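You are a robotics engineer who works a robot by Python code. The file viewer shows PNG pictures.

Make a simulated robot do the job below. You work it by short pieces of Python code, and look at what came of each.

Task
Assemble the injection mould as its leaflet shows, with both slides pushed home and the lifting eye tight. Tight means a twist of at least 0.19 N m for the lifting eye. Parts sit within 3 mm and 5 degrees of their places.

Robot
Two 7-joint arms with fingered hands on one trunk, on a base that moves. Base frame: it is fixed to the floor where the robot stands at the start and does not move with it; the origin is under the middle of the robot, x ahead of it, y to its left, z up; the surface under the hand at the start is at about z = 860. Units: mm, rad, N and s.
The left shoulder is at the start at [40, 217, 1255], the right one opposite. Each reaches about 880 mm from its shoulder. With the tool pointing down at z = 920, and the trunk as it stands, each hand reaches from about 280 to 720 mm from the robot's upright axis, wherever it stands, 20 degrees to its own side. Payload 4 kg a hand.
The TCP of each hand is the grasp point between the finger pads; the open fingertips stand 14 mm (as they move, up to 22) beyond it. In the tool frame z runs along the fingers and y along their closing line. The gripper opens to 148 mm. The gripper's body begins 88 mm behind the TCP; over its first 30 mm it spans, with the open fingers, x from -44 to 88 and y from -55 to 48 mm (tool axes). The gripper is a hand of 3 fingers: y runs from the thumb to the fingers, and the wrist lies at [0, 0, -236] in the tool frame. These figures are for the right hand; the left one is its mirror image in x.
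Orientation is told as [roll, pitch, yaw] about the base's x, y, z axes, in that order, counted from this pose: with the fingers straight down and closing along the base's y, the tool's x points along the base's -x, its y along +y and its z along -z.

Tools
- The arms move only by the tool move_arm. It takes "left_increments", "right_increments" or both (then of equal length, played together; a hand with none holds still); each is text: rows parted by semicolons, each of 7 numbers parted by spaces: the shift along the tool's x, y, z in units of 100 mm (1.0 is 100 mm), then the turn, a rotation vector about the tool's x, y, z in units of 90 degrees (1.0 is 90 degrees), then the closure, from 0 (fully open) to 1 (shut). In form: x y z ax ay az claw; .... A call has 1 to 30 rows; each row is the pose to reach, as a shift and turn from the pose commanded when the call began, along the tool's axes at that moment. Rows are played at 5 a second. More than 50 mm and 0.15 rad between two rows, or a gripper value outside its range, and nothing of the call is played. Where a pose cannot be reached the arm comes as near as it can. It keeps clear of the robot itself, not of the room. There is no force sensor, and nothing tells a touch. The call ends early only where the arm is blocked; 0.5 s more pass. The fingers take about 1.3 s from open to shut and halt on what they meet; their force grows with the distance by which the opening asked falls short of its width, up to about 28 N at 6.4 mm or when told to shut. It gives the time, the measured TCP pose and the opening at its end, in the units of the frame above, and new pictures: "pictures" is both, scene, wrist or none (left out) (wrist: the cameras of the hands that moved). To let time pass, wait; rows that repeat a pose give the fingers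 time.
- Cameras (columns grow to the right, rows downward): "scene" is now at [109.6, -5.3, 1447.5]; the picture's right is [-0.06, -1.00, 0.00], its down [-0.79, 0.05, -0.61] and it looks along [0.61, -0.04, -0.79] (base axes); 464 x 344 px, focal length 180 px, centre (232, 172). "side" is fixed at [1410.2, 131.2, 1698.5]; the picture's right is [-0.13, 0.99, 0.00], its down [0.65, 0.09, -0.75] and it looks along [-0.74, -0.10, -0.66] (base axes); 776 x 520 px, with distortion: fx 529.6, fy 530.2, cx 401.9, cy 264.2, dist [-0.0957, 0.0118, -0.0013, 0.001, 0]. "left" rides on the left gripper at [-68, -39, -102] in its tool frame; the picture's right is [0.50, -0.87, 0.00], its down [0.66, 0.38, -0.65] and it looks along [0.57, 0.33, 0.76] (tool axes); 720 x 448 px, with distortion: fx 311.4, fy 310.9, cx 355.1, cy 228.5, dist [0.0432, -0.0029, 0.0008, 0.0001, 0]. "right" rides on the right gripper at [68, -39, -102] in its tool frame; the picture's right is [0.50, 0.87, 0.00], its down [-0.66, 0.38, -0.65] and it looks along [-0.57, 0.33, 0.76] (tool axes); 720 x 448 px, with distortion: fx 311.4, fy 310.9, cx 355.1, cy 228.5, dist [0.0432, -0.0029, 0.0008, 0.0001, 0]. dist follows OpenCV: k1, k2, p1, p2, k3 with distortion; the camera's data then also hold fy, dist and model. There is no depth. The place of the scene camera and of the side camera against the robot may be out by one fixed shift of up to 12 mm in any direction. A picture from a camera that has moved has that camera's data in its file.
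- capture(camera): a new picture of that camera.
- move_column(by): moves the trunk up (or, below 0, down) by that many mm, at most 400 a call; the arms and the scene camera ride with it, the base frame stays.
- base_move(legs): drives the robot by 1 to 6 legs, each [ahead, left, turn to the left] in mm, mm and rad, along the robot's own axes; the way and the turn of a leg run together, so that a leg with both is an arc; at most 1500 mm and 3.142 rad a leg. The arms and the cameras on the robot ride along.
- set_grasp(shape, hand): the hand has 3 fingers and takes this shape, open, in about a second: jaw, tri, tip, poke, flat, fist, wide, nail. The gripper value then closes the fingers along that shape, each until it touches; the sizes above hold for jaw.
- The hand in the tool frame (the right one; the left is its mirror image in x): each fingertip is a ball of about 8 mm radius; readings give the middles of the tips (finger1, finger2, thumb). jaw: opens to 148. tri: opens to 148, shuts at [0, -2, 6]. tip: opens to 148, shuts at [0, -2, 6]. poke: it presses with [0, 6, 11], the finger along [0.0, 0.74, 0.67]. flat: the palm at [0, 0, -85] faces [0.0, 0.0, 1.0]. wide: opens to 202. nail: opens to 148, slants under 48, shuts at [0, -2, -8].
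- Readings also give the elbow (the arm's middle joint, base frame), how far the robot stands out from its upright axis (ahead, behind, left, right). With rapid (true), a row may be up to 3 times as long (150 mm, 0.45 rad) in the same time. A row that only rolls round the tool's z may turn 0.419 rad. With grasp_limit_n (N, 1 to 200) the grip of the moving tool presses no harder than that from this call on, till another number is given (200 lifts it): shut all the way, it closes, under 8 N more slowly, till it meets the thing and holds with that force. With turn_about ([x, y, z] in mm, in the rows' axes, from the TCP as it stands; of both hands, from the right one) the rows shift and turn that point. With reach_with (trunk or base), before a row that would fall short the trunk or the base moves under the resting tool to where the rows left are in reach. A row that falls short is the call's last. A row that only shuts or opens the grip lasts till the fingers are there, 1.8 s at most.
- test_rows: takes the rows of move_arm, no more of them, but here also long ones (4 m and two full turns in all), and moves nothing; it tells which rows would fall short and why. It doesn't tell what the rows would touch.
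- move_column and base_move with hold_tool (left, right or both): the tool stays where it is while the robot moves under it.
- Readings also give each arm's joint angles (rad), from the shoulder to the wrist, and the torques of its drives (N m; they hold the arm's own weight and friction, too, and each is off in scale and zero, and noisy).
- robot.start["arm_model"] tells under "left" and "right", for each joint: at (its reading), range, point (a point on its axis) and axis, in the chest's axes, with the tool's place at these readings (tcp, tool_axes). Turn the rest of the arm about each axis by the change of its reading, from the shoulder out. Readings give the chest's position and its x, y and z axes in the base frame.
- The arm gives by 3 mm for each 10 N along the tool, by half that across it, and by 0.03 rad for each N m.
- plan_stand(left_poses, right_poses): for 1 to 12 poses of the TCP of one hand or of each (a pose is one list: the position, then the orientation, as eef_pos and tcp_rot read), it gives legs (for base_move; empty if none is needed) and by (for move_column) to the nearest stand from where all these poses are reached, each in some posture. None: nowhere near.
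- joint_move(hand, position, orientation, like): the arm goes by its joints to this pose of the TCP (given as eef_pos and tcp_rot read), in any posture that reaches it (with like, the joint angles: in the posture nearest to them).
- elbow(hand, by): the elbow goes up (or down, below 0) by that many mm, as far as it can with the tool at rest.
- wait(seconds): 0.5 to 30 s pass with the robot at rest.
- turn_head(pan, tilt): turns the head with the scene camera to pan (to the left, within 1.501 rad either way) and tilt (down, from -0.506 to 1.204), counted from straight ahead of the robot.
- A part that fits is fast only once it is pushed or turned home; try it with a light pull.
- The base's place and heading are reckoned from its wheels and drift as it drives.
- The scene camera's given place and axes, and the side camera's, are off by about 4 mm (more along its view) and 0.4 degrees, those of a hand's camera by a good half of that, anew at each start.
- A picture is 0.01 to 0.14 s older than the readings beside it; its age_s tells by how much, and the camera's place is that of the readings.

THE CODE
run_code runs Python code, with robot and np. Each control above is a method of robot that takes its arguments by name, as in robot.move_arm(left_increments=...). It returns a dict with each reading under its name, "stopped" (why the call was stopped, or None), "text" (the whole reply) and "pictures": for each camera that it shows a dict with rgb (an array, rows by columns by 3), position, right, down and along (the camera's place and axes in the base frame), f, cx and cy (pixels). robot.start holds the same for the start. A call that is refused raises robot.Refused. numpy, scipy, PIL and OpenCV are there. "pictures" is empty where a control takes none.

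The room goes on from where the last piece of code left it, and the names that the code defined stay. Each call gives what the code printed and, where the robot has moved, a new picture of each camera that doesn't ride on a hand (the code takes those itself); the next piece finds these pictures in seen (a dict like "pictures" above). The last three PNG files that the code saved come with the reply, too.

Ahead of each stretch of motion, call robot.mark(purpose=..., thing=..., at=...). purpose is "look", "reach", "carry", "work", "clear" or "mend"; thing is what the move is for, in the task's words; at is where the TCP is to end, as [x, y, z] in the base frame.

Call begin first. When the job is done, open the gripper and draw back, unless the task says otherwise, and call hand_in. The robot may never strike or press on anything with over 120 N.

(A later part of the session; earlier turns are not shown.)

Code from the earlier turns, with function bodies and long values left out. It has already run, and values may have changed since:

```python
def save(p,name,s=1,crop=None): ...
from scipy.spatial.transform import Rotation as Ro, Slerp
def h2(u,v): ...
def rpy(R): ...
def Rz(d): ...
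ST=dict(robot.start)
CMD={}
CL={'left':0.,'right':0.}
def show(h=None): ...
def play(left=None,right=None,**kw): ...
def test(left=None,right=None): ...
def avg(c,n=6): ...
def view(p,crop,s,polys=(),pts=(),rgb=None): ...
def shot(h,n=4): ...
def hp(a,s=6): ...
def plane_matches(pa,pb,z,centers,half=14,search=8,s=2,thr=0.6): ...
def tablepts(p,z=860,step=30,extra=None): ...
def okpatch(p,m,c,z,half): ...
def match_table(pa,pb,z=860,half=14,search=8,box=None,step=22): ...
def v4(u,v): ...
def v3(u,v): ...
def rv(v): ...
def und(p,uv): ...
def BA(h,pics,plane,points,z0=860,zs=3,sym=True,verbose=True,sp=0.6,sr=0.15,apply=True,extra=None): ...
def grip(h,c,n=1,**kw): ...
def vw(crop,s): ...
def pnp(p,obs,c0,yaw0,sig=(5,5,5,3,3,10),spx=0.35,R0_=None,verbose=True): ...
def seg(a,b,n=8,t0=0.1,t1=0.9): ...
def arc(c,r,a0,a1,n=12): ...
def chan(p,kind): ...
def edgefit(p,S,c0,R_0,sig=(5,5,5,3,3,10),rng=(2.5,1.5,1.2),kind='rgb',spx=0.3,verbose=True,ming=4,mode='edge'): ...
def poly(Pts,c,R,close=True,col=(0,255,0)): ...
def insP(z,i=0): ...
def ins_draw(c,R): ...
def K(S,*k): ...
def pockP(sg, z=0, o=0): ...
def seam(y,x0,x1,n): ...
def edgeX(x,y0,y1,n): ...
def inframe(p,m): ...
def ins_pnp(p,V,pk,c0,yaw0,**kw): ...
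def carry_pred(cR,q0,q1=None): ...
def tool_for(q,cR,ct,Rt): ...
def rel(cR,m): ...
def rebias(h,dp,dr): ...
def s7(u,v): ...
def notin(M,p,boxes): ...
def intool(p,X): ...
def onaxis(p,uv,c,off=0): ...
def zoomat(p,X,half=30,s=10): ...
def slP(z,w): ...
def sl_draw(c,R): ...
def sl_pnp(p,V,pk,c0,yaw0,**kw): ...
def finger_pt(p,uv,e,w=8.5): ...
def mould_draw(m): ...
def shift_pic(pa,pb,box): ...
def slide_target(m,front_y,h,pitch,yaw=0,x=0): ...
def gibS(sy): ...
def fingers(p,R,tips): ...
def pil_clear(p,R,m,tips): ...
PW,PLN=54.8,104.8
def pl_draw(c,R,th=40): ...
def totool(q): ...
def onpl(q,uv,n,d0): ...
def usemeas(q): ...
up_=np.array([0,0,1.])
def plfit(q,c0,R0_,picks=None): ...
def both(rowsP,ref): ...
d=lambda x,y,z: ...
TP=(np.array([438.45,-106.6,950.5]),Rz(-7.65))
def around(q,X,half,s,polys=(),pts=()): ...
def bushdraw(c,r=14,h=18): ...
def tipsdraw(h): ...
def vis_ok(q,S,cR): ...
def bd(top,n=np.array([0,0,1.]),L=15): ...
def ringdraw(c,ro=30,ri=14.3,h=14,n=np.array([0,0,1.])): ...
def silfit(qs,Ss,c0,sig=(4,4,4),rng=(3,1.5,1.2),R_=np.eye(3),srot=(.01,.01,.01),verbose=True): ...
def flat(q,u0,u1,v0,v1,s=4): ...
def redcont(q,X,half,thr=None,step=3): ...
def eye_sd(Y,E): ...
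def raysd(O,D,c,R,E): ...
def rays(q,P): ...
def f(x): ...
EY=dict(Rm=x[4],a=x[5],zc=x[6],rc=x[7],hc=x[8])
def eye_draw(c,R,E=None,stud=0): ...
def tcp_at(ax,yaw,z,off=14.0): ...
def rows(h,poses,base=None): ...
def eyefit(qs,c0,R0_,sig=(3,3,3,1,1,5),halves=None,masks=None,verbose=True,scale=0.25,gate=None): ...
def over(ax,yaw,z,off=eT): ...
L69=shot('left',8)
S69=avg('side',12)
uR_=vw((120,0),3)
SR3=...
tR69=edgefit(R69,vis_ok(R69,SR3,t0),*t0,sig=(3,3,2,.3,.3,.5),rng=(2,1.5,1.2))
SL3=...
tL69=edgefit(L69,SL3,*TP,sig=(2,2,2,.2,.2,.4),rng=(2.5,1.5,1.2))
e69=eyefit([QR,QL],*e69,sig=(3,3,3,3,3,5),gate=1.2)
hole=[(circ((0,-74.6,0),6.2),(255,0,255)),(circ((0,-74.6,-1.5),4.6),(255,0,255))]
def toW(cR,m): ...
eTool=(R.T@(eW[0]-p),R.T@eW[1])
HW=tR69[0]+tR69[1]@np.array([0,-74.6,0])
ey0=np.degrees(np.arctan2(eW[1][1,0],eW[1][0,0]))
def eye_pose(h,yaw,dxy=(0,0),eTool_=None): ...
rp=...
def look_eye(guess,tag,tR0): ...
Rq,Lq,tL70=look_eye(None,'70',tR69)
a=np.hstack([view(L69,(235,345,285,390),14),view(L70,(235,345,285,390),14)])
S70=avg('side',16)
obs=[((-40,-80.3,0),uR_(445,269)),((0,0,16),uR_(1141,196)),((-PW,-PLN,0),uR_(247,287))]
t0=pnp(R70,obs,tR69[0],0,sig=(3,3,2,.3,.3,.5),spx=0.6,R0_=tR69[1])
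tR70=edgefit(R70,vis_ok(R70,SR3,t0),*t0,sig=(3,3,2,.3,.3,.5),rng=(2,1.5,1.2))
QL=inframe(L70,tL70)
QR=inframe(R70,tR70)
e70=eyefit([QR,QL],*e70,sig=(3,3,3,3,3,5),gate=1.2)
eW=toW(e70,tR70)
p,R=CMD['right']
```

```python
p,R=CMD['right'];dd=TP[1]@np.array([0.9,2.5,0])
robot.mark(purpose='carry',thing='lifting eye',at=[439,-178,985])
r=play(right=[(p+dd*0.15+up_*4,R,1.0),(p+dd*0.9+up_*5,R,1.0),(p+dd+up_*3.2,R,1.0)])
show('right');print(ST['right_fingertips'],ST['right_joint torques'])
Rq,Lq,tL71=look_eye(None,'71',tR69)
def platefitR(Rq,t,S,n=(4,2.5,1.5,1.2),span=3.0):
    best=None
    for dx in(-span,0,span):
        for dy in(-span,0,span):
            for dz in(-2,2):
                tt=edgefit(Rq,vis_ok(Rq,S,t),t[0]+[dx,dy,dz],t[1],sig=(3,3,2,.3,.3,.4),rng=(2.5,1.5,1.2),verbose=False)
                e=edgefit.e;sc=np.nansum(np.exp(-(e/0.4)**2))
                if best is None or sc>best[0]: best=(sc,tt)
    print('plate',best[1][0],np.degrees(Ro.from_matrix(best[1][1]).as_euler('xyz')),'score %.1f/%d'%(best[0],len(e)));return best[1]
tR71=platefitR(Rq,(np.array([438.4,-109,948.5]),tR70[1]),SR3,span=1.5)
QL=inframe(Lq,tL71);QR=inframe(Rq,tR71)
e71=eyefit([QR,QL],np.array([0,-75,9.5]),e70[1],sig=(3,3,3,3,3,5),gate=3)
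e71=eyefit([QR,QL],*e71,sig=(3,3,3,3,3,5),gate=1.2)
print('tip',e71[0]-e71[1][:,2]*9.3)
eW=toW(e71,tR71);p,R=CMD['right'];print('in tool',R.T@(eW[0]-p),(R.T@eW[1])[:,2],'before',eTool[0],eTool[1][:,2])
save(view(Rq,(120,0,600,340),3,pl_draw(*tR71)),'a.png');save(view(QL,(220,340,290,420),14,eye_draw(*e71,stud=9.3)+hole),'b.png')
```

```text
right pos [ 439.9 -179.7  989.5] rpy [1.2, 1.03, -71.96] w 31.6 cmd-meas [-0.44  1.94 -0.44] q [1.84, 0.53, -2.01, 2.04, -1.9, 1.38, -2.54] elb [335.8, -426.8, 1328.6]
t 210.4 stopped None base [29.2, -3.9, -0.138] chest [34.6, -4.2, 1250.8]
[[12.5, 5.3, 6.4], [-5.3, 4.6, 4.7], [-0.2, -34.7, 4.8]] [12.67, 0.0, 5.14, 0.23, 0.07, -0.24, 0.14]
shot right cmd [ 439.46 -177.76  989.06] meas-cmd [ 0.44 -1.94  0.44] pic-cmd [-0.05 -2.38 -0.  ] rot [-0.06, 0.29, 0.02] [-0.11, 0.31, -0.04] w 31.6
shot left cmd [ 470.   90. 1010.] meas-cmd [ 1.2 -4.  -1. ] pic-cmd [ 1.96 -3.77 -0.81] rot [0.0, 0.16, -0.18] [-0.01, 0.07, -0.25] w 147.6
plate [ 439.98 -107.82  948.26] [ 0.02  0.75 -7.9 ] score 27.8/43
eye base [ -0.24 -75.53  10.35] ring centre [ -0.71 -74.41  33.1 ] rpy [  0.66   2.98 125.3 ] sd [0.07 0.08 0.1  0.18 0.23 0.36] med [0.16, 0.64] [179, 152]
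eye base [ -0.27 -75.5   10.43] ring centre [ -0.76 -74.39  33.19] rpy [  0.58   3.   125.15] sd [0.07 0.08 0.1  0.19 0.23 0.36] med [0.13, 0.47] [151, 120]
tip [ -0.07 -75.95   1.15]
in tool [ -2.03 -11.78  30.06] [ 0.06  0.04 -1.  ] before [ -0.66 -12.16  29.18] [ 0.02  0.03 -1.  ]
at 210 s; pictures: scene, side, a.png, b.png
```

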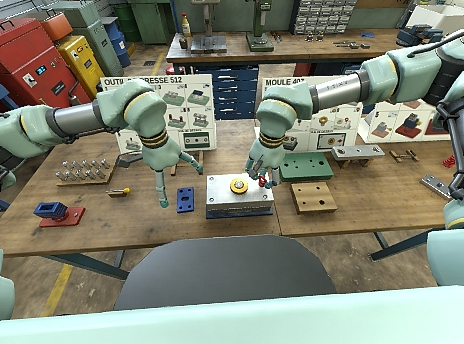

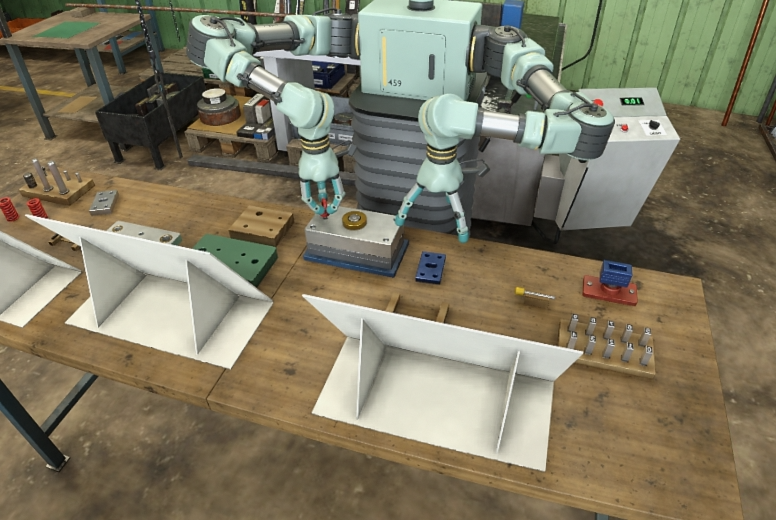

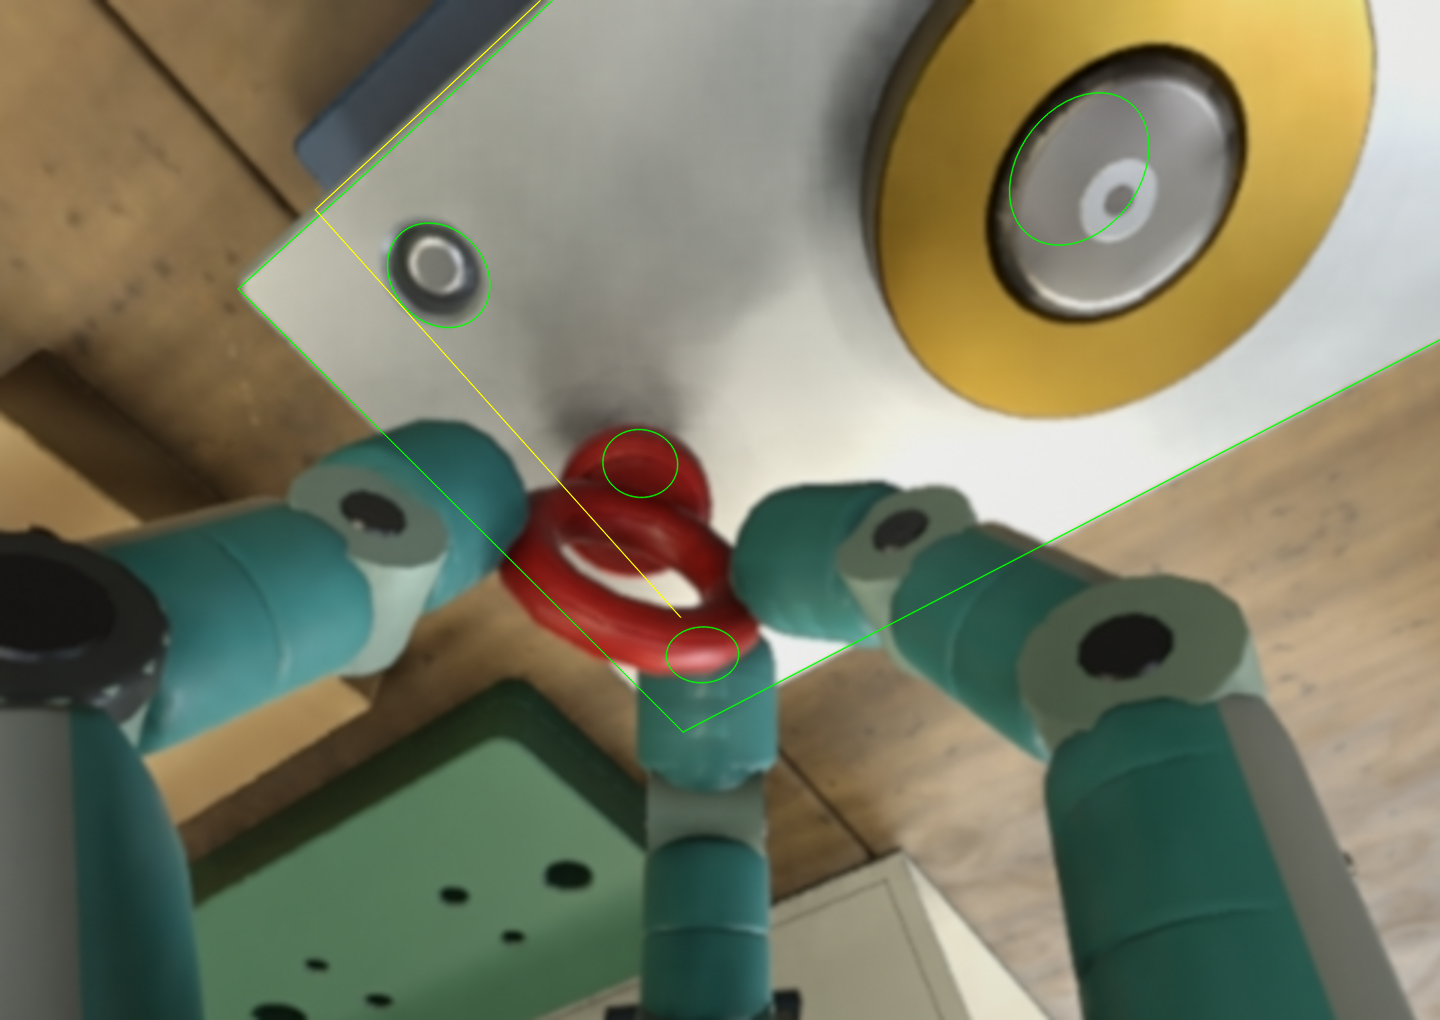

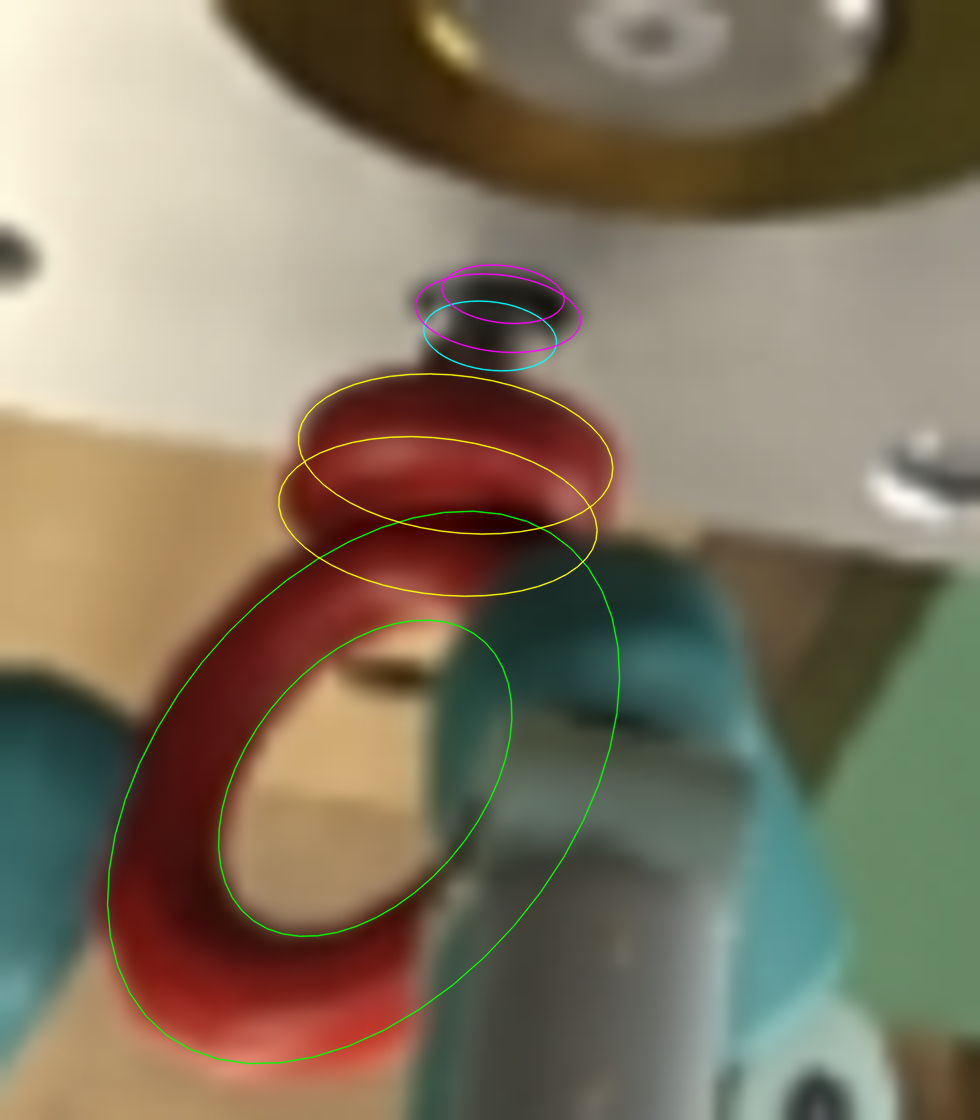

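```python
p,R=CMD['right']
eTool=(R.T@(eW[0]-p),R.T@eW[1]);HW=tR71[0]+tR71[1]@np.array([0,-74.6,0])
ey0=np.degrees(np.arctan2(eW[1][1,0],eW[1][0,0]));print(ey0,HW)
a=eye_pose(11,ey0);print(a[0]-p,np.degrees(rpy(a[1])))
r=play(right=[(*eye_pose(h,ey0),1.0) for h in(11,9.3,7.5,6.3)])
show('right');print(ST['right_fingertips'],ST['right_joint torques'])
def measure(tag,t0,e0,S=None,span=1.5):
    Rq,Lq,tL=look_eye(None,tag,None)
    tR=platefitR(Rq,t0,S or SR3,span=span)
    QL=inframe(Lq,tL);QR=inframe(Rq,tR)
    e=eyefit([QR,QL],*e0,sig=(3,3,3,3,3,8),gate=3,verbose=False)
    e=eyefit([QR,QL],*e,sig=(3,3,3,3,3,5),gate=1.2)
    print('tip',e[0]-e[1][:,2]*9.3)
    eW=toW(e,tR);p,R=CMD['right'];eT_=(R.T@(eW[0]-p),R.T@eW[1]);print('in tool',eT_[0],eT_[1][:,2])
    save(view(Rq,(120,0,600,340),3,pl_draw(*tR)),'a.png');save(view(QL,(220,335,290,415),14,eye_draw(*e,stud=9.3)+hole),'b.png')
    return tR,e,eT_
tR72,e72,eT72=measure('72',(tR71[0]-[0,0,0.5],tR71[1]),(np.array([0,-74.6,7.5]),Rz(ey0+7.8)))
```

```text
117.27967040226328 [ 429.73 -181.71  948.23]
[ 0.31 -0.61  0.74] [  2.26   3.7  -71.92]
right pos [ 440.4 -180.4  985.5] rpy [2.12, 3.67, -71.91] w 31.4 cmd-meas [-0.63  2.03 -0.4 ] q [1.82, 0.56, -2.0, 2.04, -1.89, 1.35, -2.56] elb [327.3, -438.4, 1318.3]
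t 211.4 stopped None base [29.2, -3.9, -0.136] chest [34.6, -4.2, 1250.8]
[[12.5, 5.3, 6.4], [-5.3, 4.6, 4.7], [-0.2, -34.7, 4.8]] [11.82, -0.61, 4.7, -0.11, -0.12, -0.28, -0.02]
shot right cmd [ 439.77 -178.37  985.1 ] meas-cmd [ 0.63 -2.03  0.4 ] pic-cmd [ 0.26 -3.89  0.36] rot [-0.07, 0.12, 0.02] [0.04, 0.13, 0.08] w 31.4
shot left cmd [ 470.   90. 1010.] meas-cmd [ 1.3 -3.9 -1. ] pic-cmd [ 2.06 -3.67 -0.91] rot [0.0, 0.16, -0.07] [-0.01, 0.08, -0.23] w 147.6
plate [ 439.66 -107.53  948.23] [-0.03  0.86 -7.81] score 27.3/43
eye base [ -0.46 -74.86   6.48] ring centre [ -0.4  -74.86  29.27] rpy [  0.11  -0.09 125.3 ] sd [0.07 0.07 0.1  0.18 0.23 0.39] med [0.13, 0.45] [152, 119]
tip [ -0.48 -74.86  -2.82]
in tool [ -1.77 -12.31  29.83] [ 0.06  0.06 -1.  ]
at 211 s; pictures: scene, side, a.png, b.png
```

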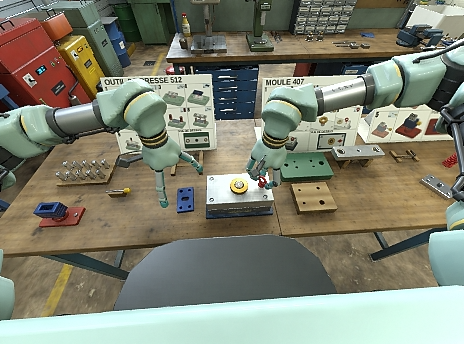

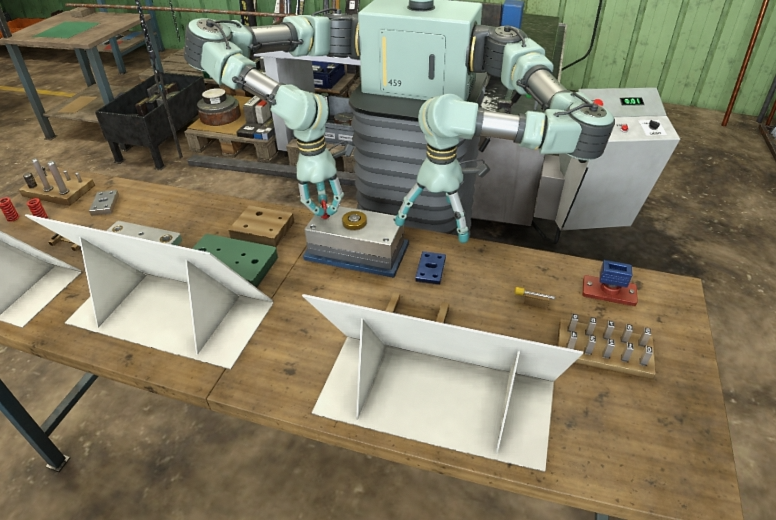

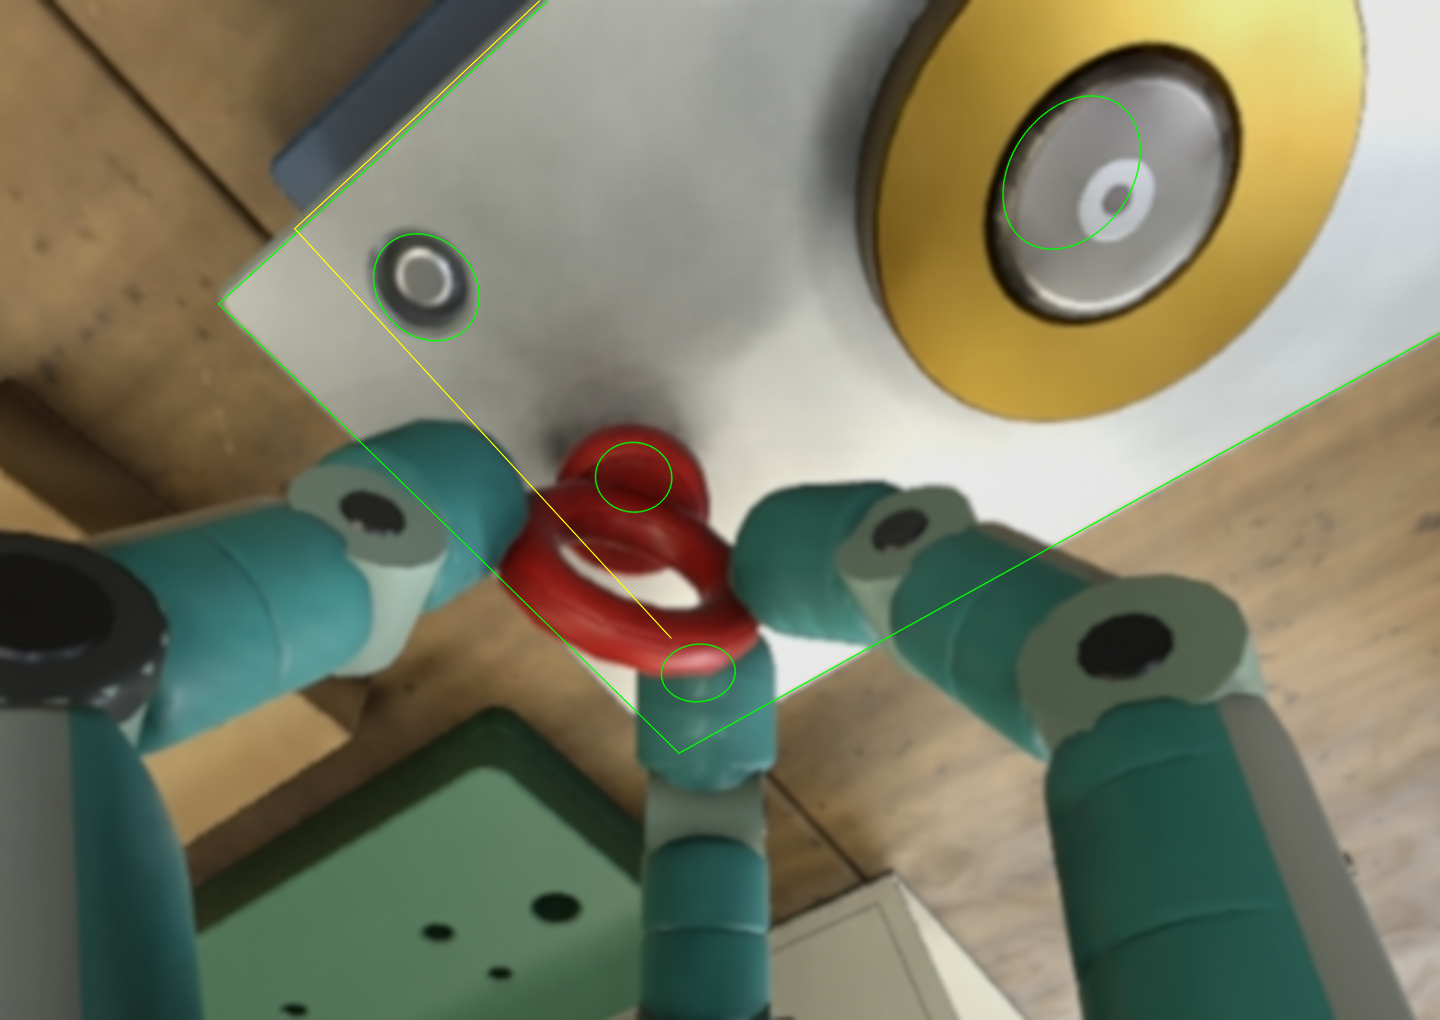

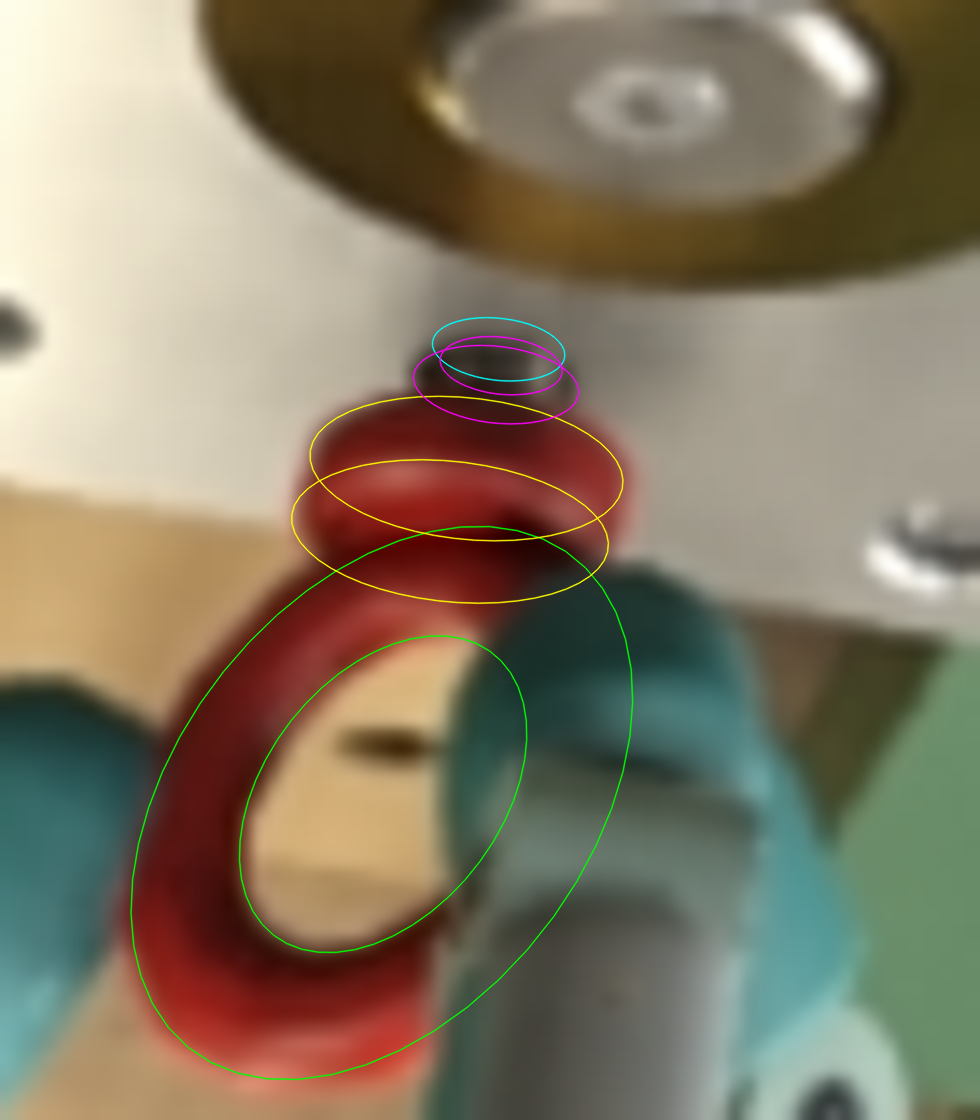

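```python
p,R=CMD['right']
AX=p+R@eT72[0]   # point on the eye's axis (collar's underside) in commanded terms
print(AX)
def screw(dang,dz,n,h='right',ax=None,ease=True,pre=0.0,claw=None):
    p,R=CMD[h];ax=AX if ax is None else ax
    wt=np.ones(n)
    if ease and n>=5: wt[0]=wt[-1]=0.45;wt[1]=wt[-2]=0.85
    ss=np.cumsum(wt)/wt.sum();out=[]
    for i,s in enumerate(ss):
        D=Rz(dang*s);out.append((ax+D@(p-ax)+up_*(dz*s+pre*min(1,(i+1)/2)),D@R,CL[h] if claw is None else claw))
    return out
rp=screw(-120,-0.5,16,pre=-1.5)
robot.mark(purpose='work',thing='lifting eye',at=rp[-1][0].round().tolist())
r=play(right=rp)
show('right');print(ST['right_fingertips'],ST['right_joint torques'])
R73=shot('right',8);L73=shot('left',8)
def pair(qa,qb,crop=(232,343,288,400),s=12): save(np.hstack([view(qa,crop,s),view(qb,crop,s)]),'b.png')
pair(L72,L73)
save(np.hstack([view(R72,(250,110,420,250),4),view(R73,(250,110,420,250),4)]),'a.png');save(view(R73,(0,0,720,448),2,pl_draw(*tR72)),'c.png')
```

```text
[ 429.14 -181.64  954.76]
right pos [ 429.9 -195.2  984. ] rpy [2.35, 4.18, 167.76] w 27.6 cmd-meas [-3.24  2.71 -0.9 ] q [1.66, 0.59, -1.79, 2.12, -2.2, 1.72, -0.48] elb [331.6, -443.9, 1273.6]
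t 215.2 stopped None base [29.1, -3.9, -0.138] chest [35.3, -5.4, 1251.0]
[[13.7, 0.3, 4.2], [-4.4, 1.4, 4.5], [-0.1, -25.2, 2.9]] [10.26, -1.55, 5.23, 2.48, 1.13, -0.5, 0.0]
shot right cmd [ 426.66 -192.49  983.1 ] meas-cmd [ 3.24 -2.71  0.9 ] pic-cmd [ 3.29 -5.23 -0.05] rot [-0.19, -0.45, -0.33] [-0.12, -0.38, -0.4] w 27.6
shot left cmd [ 470.   90. 1010.] meas-cmd [ 3.  -2.1 -1.1] pic-cmd [ 2.72 -2.73 -1.08] rot [0.0, 0.16, -0.18] [0.1, 0.12, -0.12] w 147.6
at 215 s; pictures: scene, side, b.png, a.png, c.png
```

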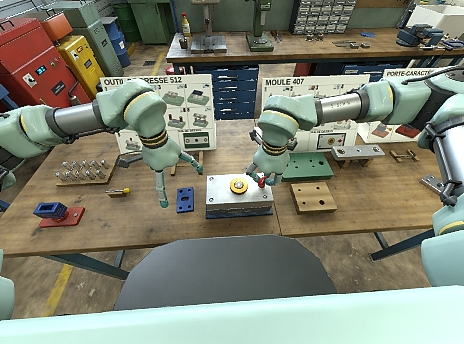

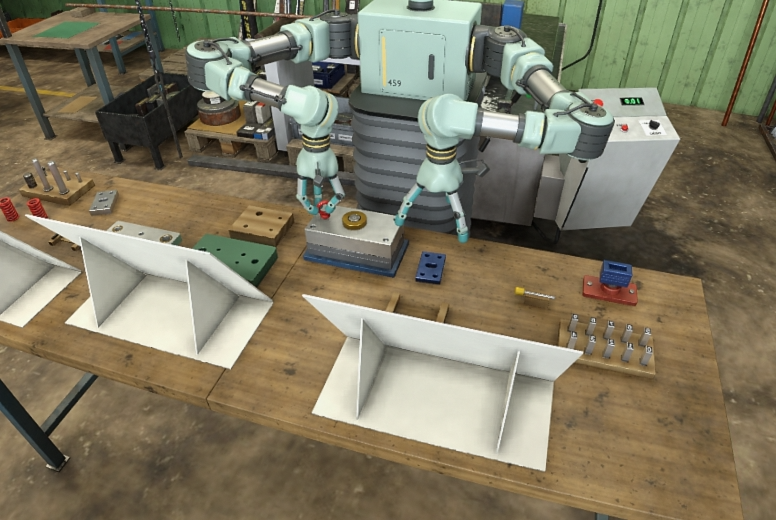

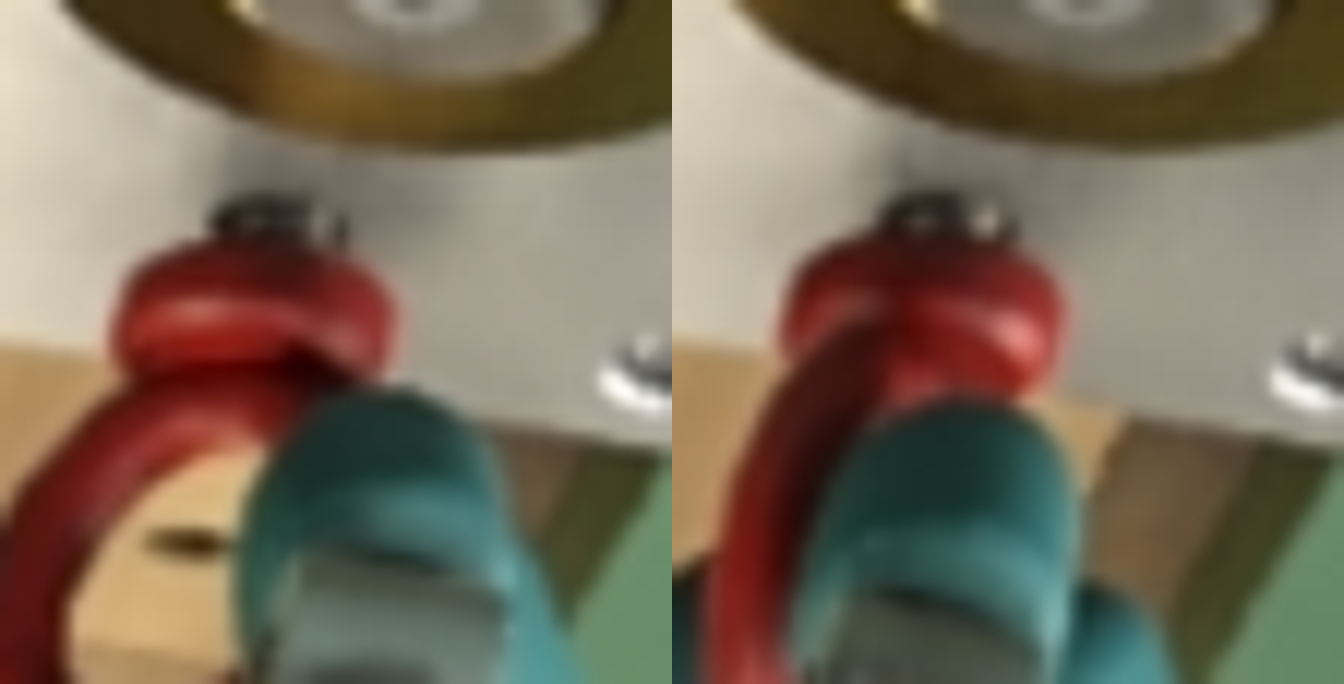

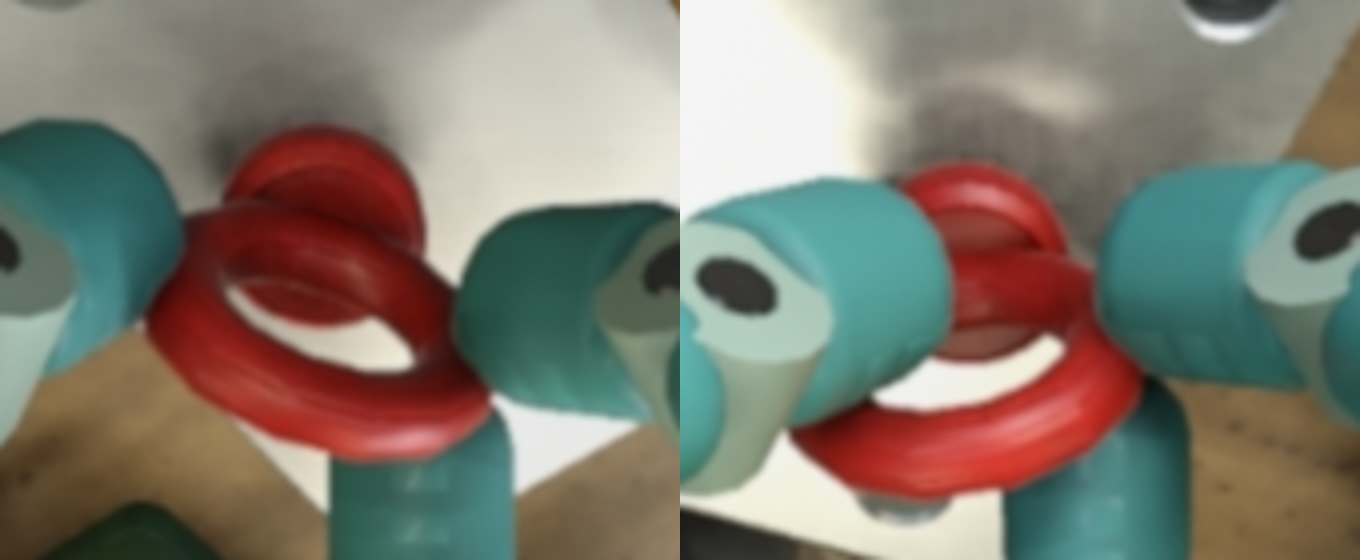

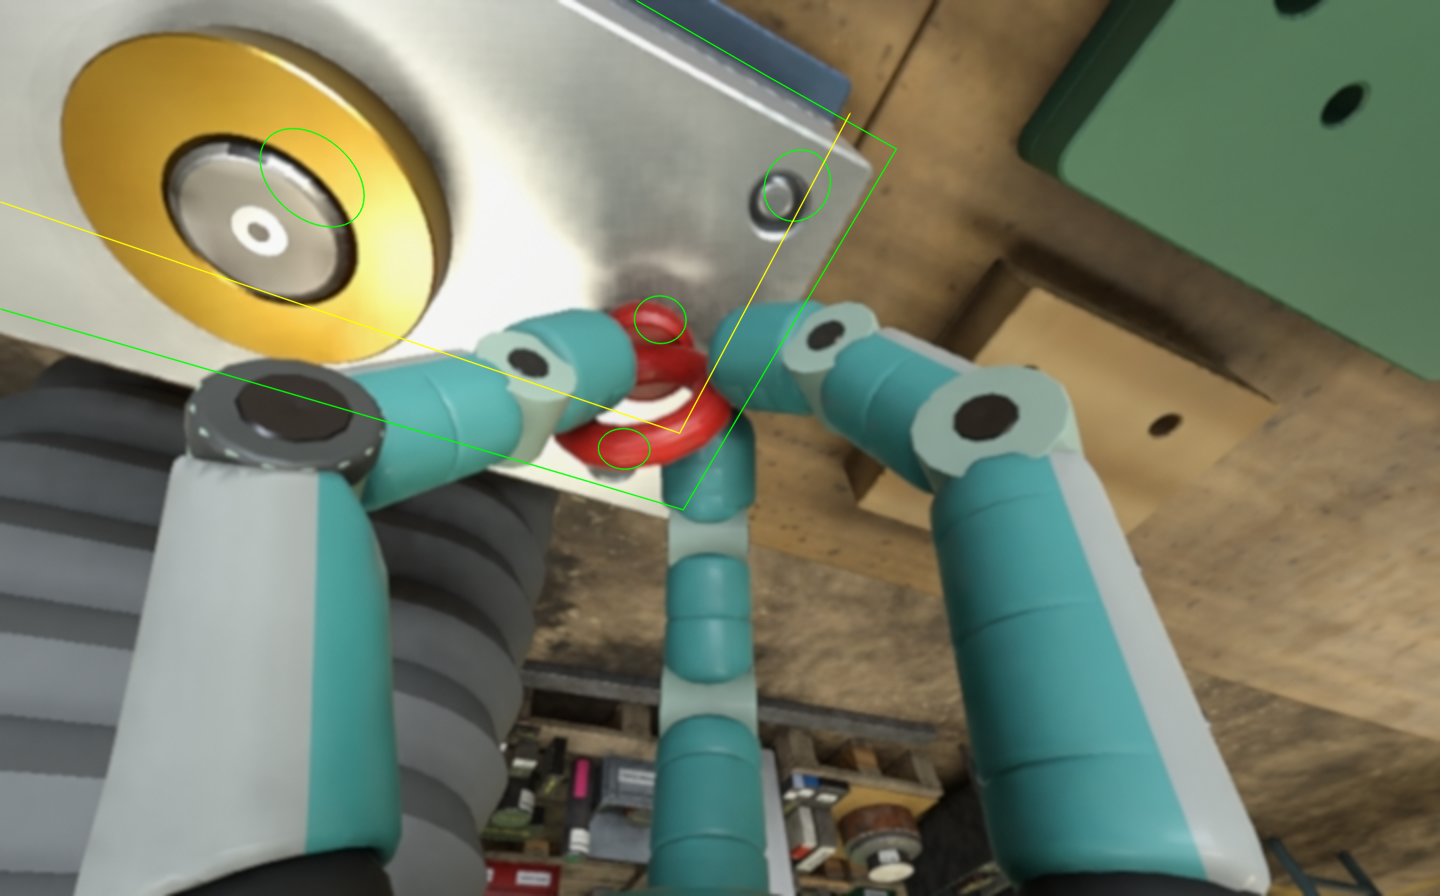

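```python
u2=h2
obs=[((40,-89.6,0),h2(776,204)),((0,0,16),h2(259,231)),((PW,-PLN,0),h2(874,166))]
t0=pnp(R73,obs,tR72[0],0,sig=(5,5,3,.3,.3,.5),spx=0.6,R0_=Rz(-7.7))
SR4=seg((-PW-.2,-20,0),(-PW-.2,100,0),10)+seg((25,-PLN-.2,0),(50,-PLN-.2,0),4)+seg((PW+.2,-100,0),(PW+.2,-45,0),6)+arc((40,-89.6,0),7.1,0,340,12)+arc((0,0,13),29.3,60,200,10)
tR73=edgefit(R73,vis_ok(R73,SR4,t0),*t0,sig=(3,3,2,.3,.3,.5),rng=(2,1.5,1.2));print(np.round(edgefit.e,1))
tL73=edgefit(L73,SL3,*tL69,sig=(2,2,2,.2,.2,.4),rng=(2.5,1.5,1.2))
QL=inframe(L73,tL73);QR=inframe(R73,tR73)
e73=eyefit([QR,QL],np.array([0,-74.6,6]),Rz(125-90),sig=(3,3,3,3,3,15),gate=4)
e73=eyefit([QR,QL],*e73,sig=(3,3,3,3,3,5),gate=1.2)
p,R=CMD['right'];tt=[tR73[1].T@(p+R@np.array(t)-tR73[0]) for t in ST['right_fingertips']]
print('tips in eye frame',[np.round(e73[1].T@(t-e73[0]),1).tolist() for t in tt])
save(view(QR,(260,120,390,250),9,eye_draw(*e73)+hole),'a.png');save(view(QL,(220,335,290,415),14,eye_draw(*e73)+hole),'b.png')
```

```text
pnp c [ 434.15 -104.72  948.81] rpy [0.06, -0.01, -7.11] sd [0.24 0.14 0.42 0.29 0.3  0.16] res [0.1, 0.1, -0.0, -0.2, -0.1, 0.1]
fit c [434.3, -105.07, 949.75] rpy [0.24, -0.01, -7.16] sd [0.09, 0.08, 0.09, 0.22, 0.2, 0.09] n 33 / 38 rms 0.46
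[ nan  nan  nan  0.1 -0.2 -0.8  0.7  0.3  0.1  0.4 -0.1 -0.3 -0.6 -0.7 -0.8 -1.   0.1  0.3  0.6  0.9  nan  nan -0.8 -0.6 -0.3  0.3  0.3  0.1  0.1  0.1  0.1
 -0.1 -0.2 -0.1 -0.1 -0.3 -0.  -0. ]
fit c [436.8, -108.08, 948.45] rpy [-0.1, -0.27, -7.6] sd [0.06, 0.25, 0.16, 0.06, 0.1, 0.06] n 68 / 75 rms 0.34
eye base [  0.15 -73.97   6.3 ] ring centre [  0.08 -74.53  29.07] rpy [ 1.06 -0.93 33.68] sd [0.09 0.09 0.12 0.28 0.23 0.44] med [0.26, 0.43] [187, 114]
eye base [  0.2  -73.92   6.39] ring centre [  0.16 -74.51  29.17] rpy [ 1.17 -0.9  33.64] sd [0.08 0.09 0.11 0.29 0.23 0.44] med [0.09, 0.28] [119, 77]
tips in eye frame [[6.0, -21.6, 24.4], [-8.8, -11.3, 23.0], [11.1, 6.9, 23.0]]
at 215 s; pictures: a.png, b.png
```

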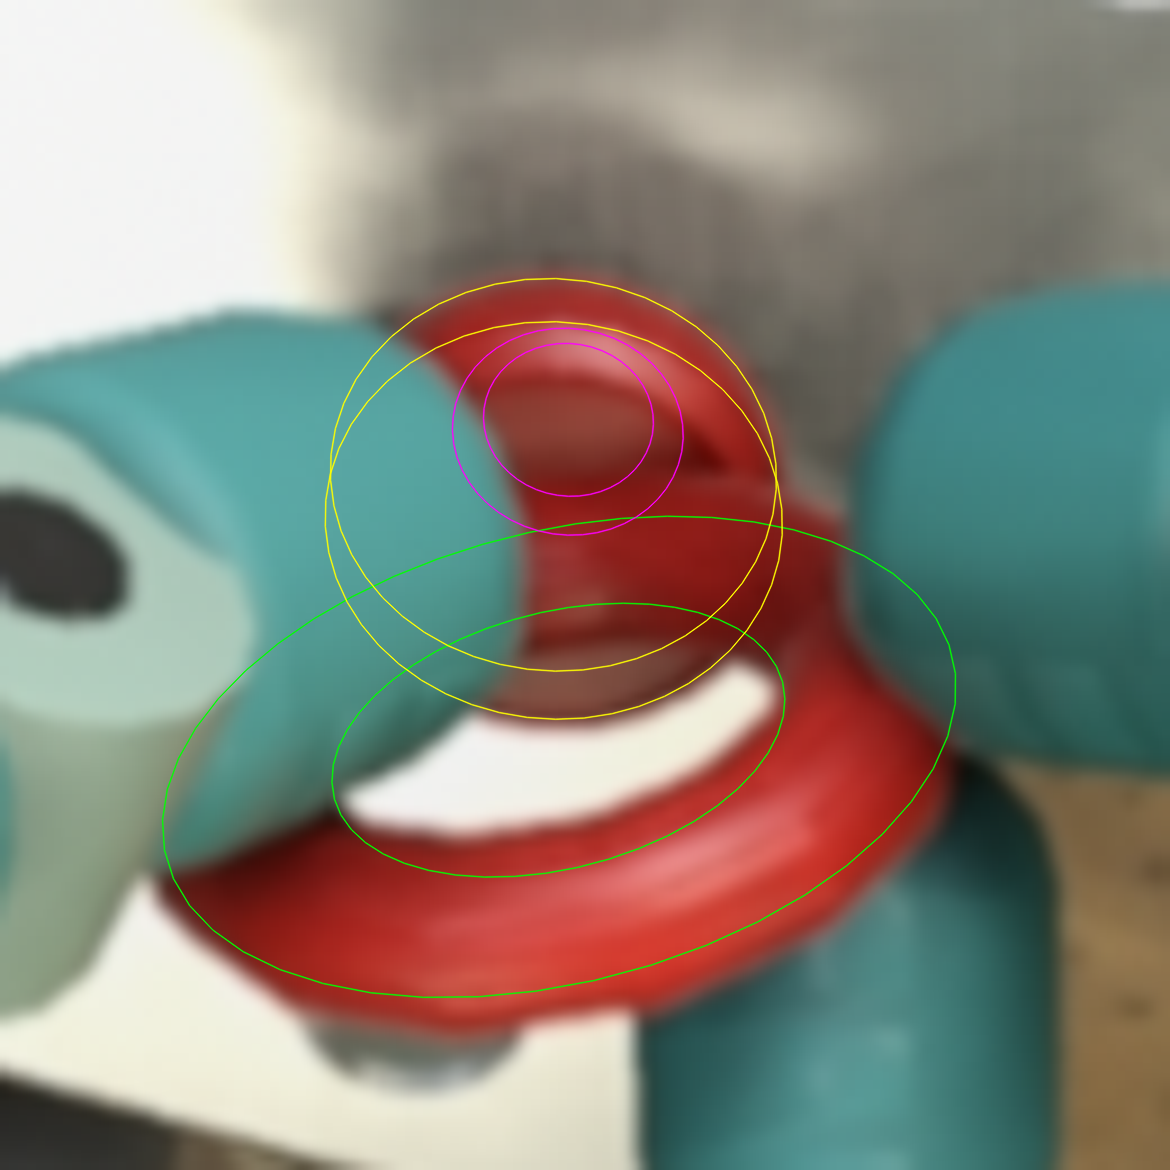

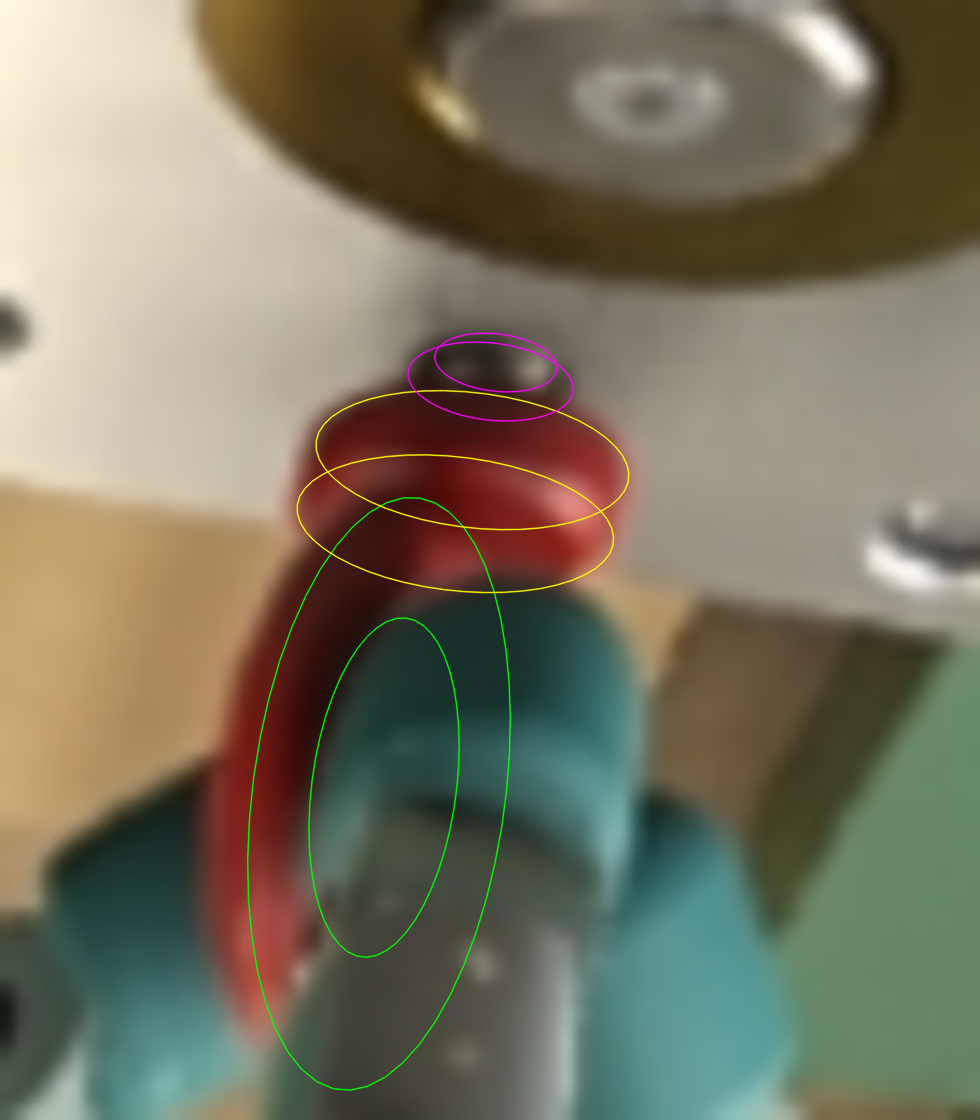

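```python
show()
for k in ['right_fingertips','right_joint torques',"right joints allow a turn about the tool's z of"]: print(k,ST[k])
Rq=shot('right',4);Lq=shot('left',4)
save(Rq['rgb'],'a.png');save(Lq['rgb'],'b.png')
sd=avg('side',4);save(sd['rgb'],'c.png')
print(EY)
```

```text
left pos [ 473.    87.9 1008.9] rpy [0.11, -0.11, 134.82] w 147.6 cmd-meas [-3.   2.1  1.1] q [1.46, 0.67, -1.44, 2.07, -2.31, 2.05, 1.63] elb [427.6, 362.8, 1220.6]
right pos [ 429.9 -195.2  984. ] rpy [2.35, 4.18, 167.76] w 27.6 cmd-meas [-3.24  2.71 -0.9 ] q [1.66, 0.59, -1.79, 2.12, -2.2, 1.72, -0.48] elb [331.6, -443.9, 1273.6]
t 215.2 stopped None base [29.1, -3.9, -0.138] chest [35.3, -5.4, 1251.0]
right_fingertips [[13.7, 0.3, 4.2], [-4.4, 1.4, 4.5], [-0.1, -25.2, 2.9]]
right_joint torques [10.26, -1.55, 5.23, 2.48, 1.13, -0.5, 0.0]
right joints allow a turn about the tool's z of [4.014, -2.618]
shot right cmd [ 426.66 -192.49  983.1 ] meas-cmd [ 3.24 -2.71  0.9 ] pic-cmd [ 3.29 -5.23 -0.05] rot [-0.19, -0.45, -0.33] [-0.12, -0.38, -0.4] w 27.6
shot left cmd [ 470.   90. 1010.] meas-cmd [ 3.  -2.1 -1.1] pic-cmd [ 2.72 -2.73 -1.08] rot [0.0, 0.16, -0.18] [0.1, 0.12, -0.12] w 147.6
{'Rm': np.float64(14.53401678408667), 'a': np.float64(3.9410726196681436), 'zc': np.float64(22.78619681258828), 'rc': np.float64(11.55143655138715), 'hc': np.float64(4.694562611215272)}
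at 215 s; pictures: a.png, b.png, c.png
```

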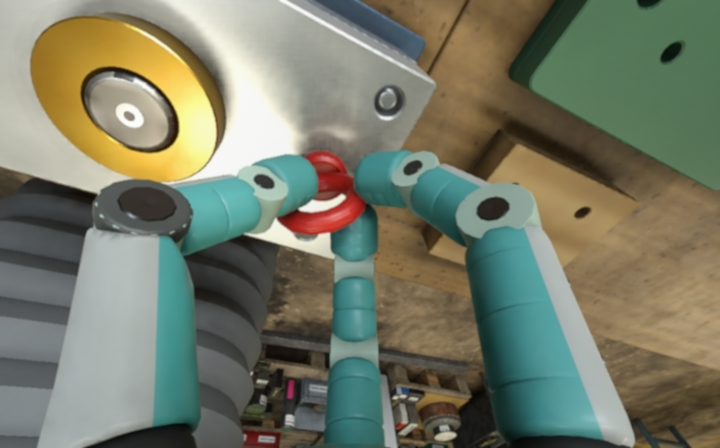

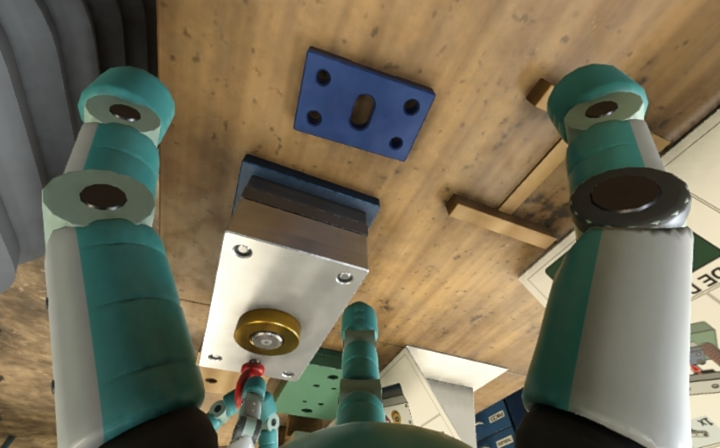

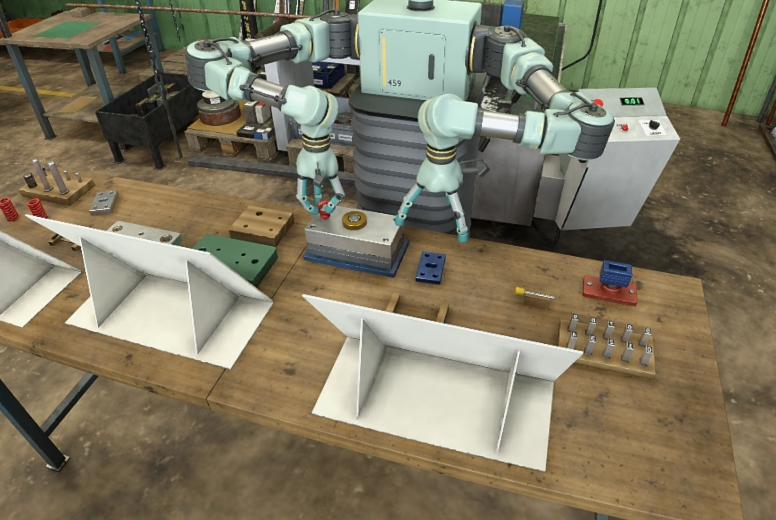

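```python
for t in ['L69','L72','L73','R72','R73']:
    q=globals().get(t)
    if q is not None: print(t,q['meas'][0]-q['cmd'][0],q['rep'][0]-q['cmd'][0])
print(AX, e73, tR73)
ps=screw(-95,-0.35,14)
r=test(right=ps)
```

```text
L69 [ 1.3 -4.  -1.1] [ 2.06 -3.67 -0.91]
L72 [ 1.3 -3.9 -1. ] [ 2.06 -3.67 -0.91]
L73 [ 3.  -2.1 -1.1] [ 2.72 -2.73 -1.08]
R72 [ 0.63 -2.03  0.4 ] [ 0.26 -3.89  0.36]
R73 [ 3.24 -2.71  0.9 ] [ 3.29 -5.23 -0.05]
[ 429.14 -181.64  954.76] (array([  0.2 , -73.92,   6.39]), array([[ 0.83, -0.55, -0.  ],
       [ 0.55,  0.83, -0.03],
       [ 0.02,  0.02,  1.  ]])) (array([ 434.3 , -105.07,  949.75]), array([[ 0.99,  0.12, -0.  ],
       [-0.12,  0.99, -0.  ],
       [ 0.  ,  0.  ,  1.  ]]))
every row is in reach
right fingertips at the last pose, as now bent (base frame): [[415.0, -193.0, 979.0], [419.0, -175.0, 978.0], [444.0, -187.0, 979.0]]
at 215 s; pictures: scene, side
```

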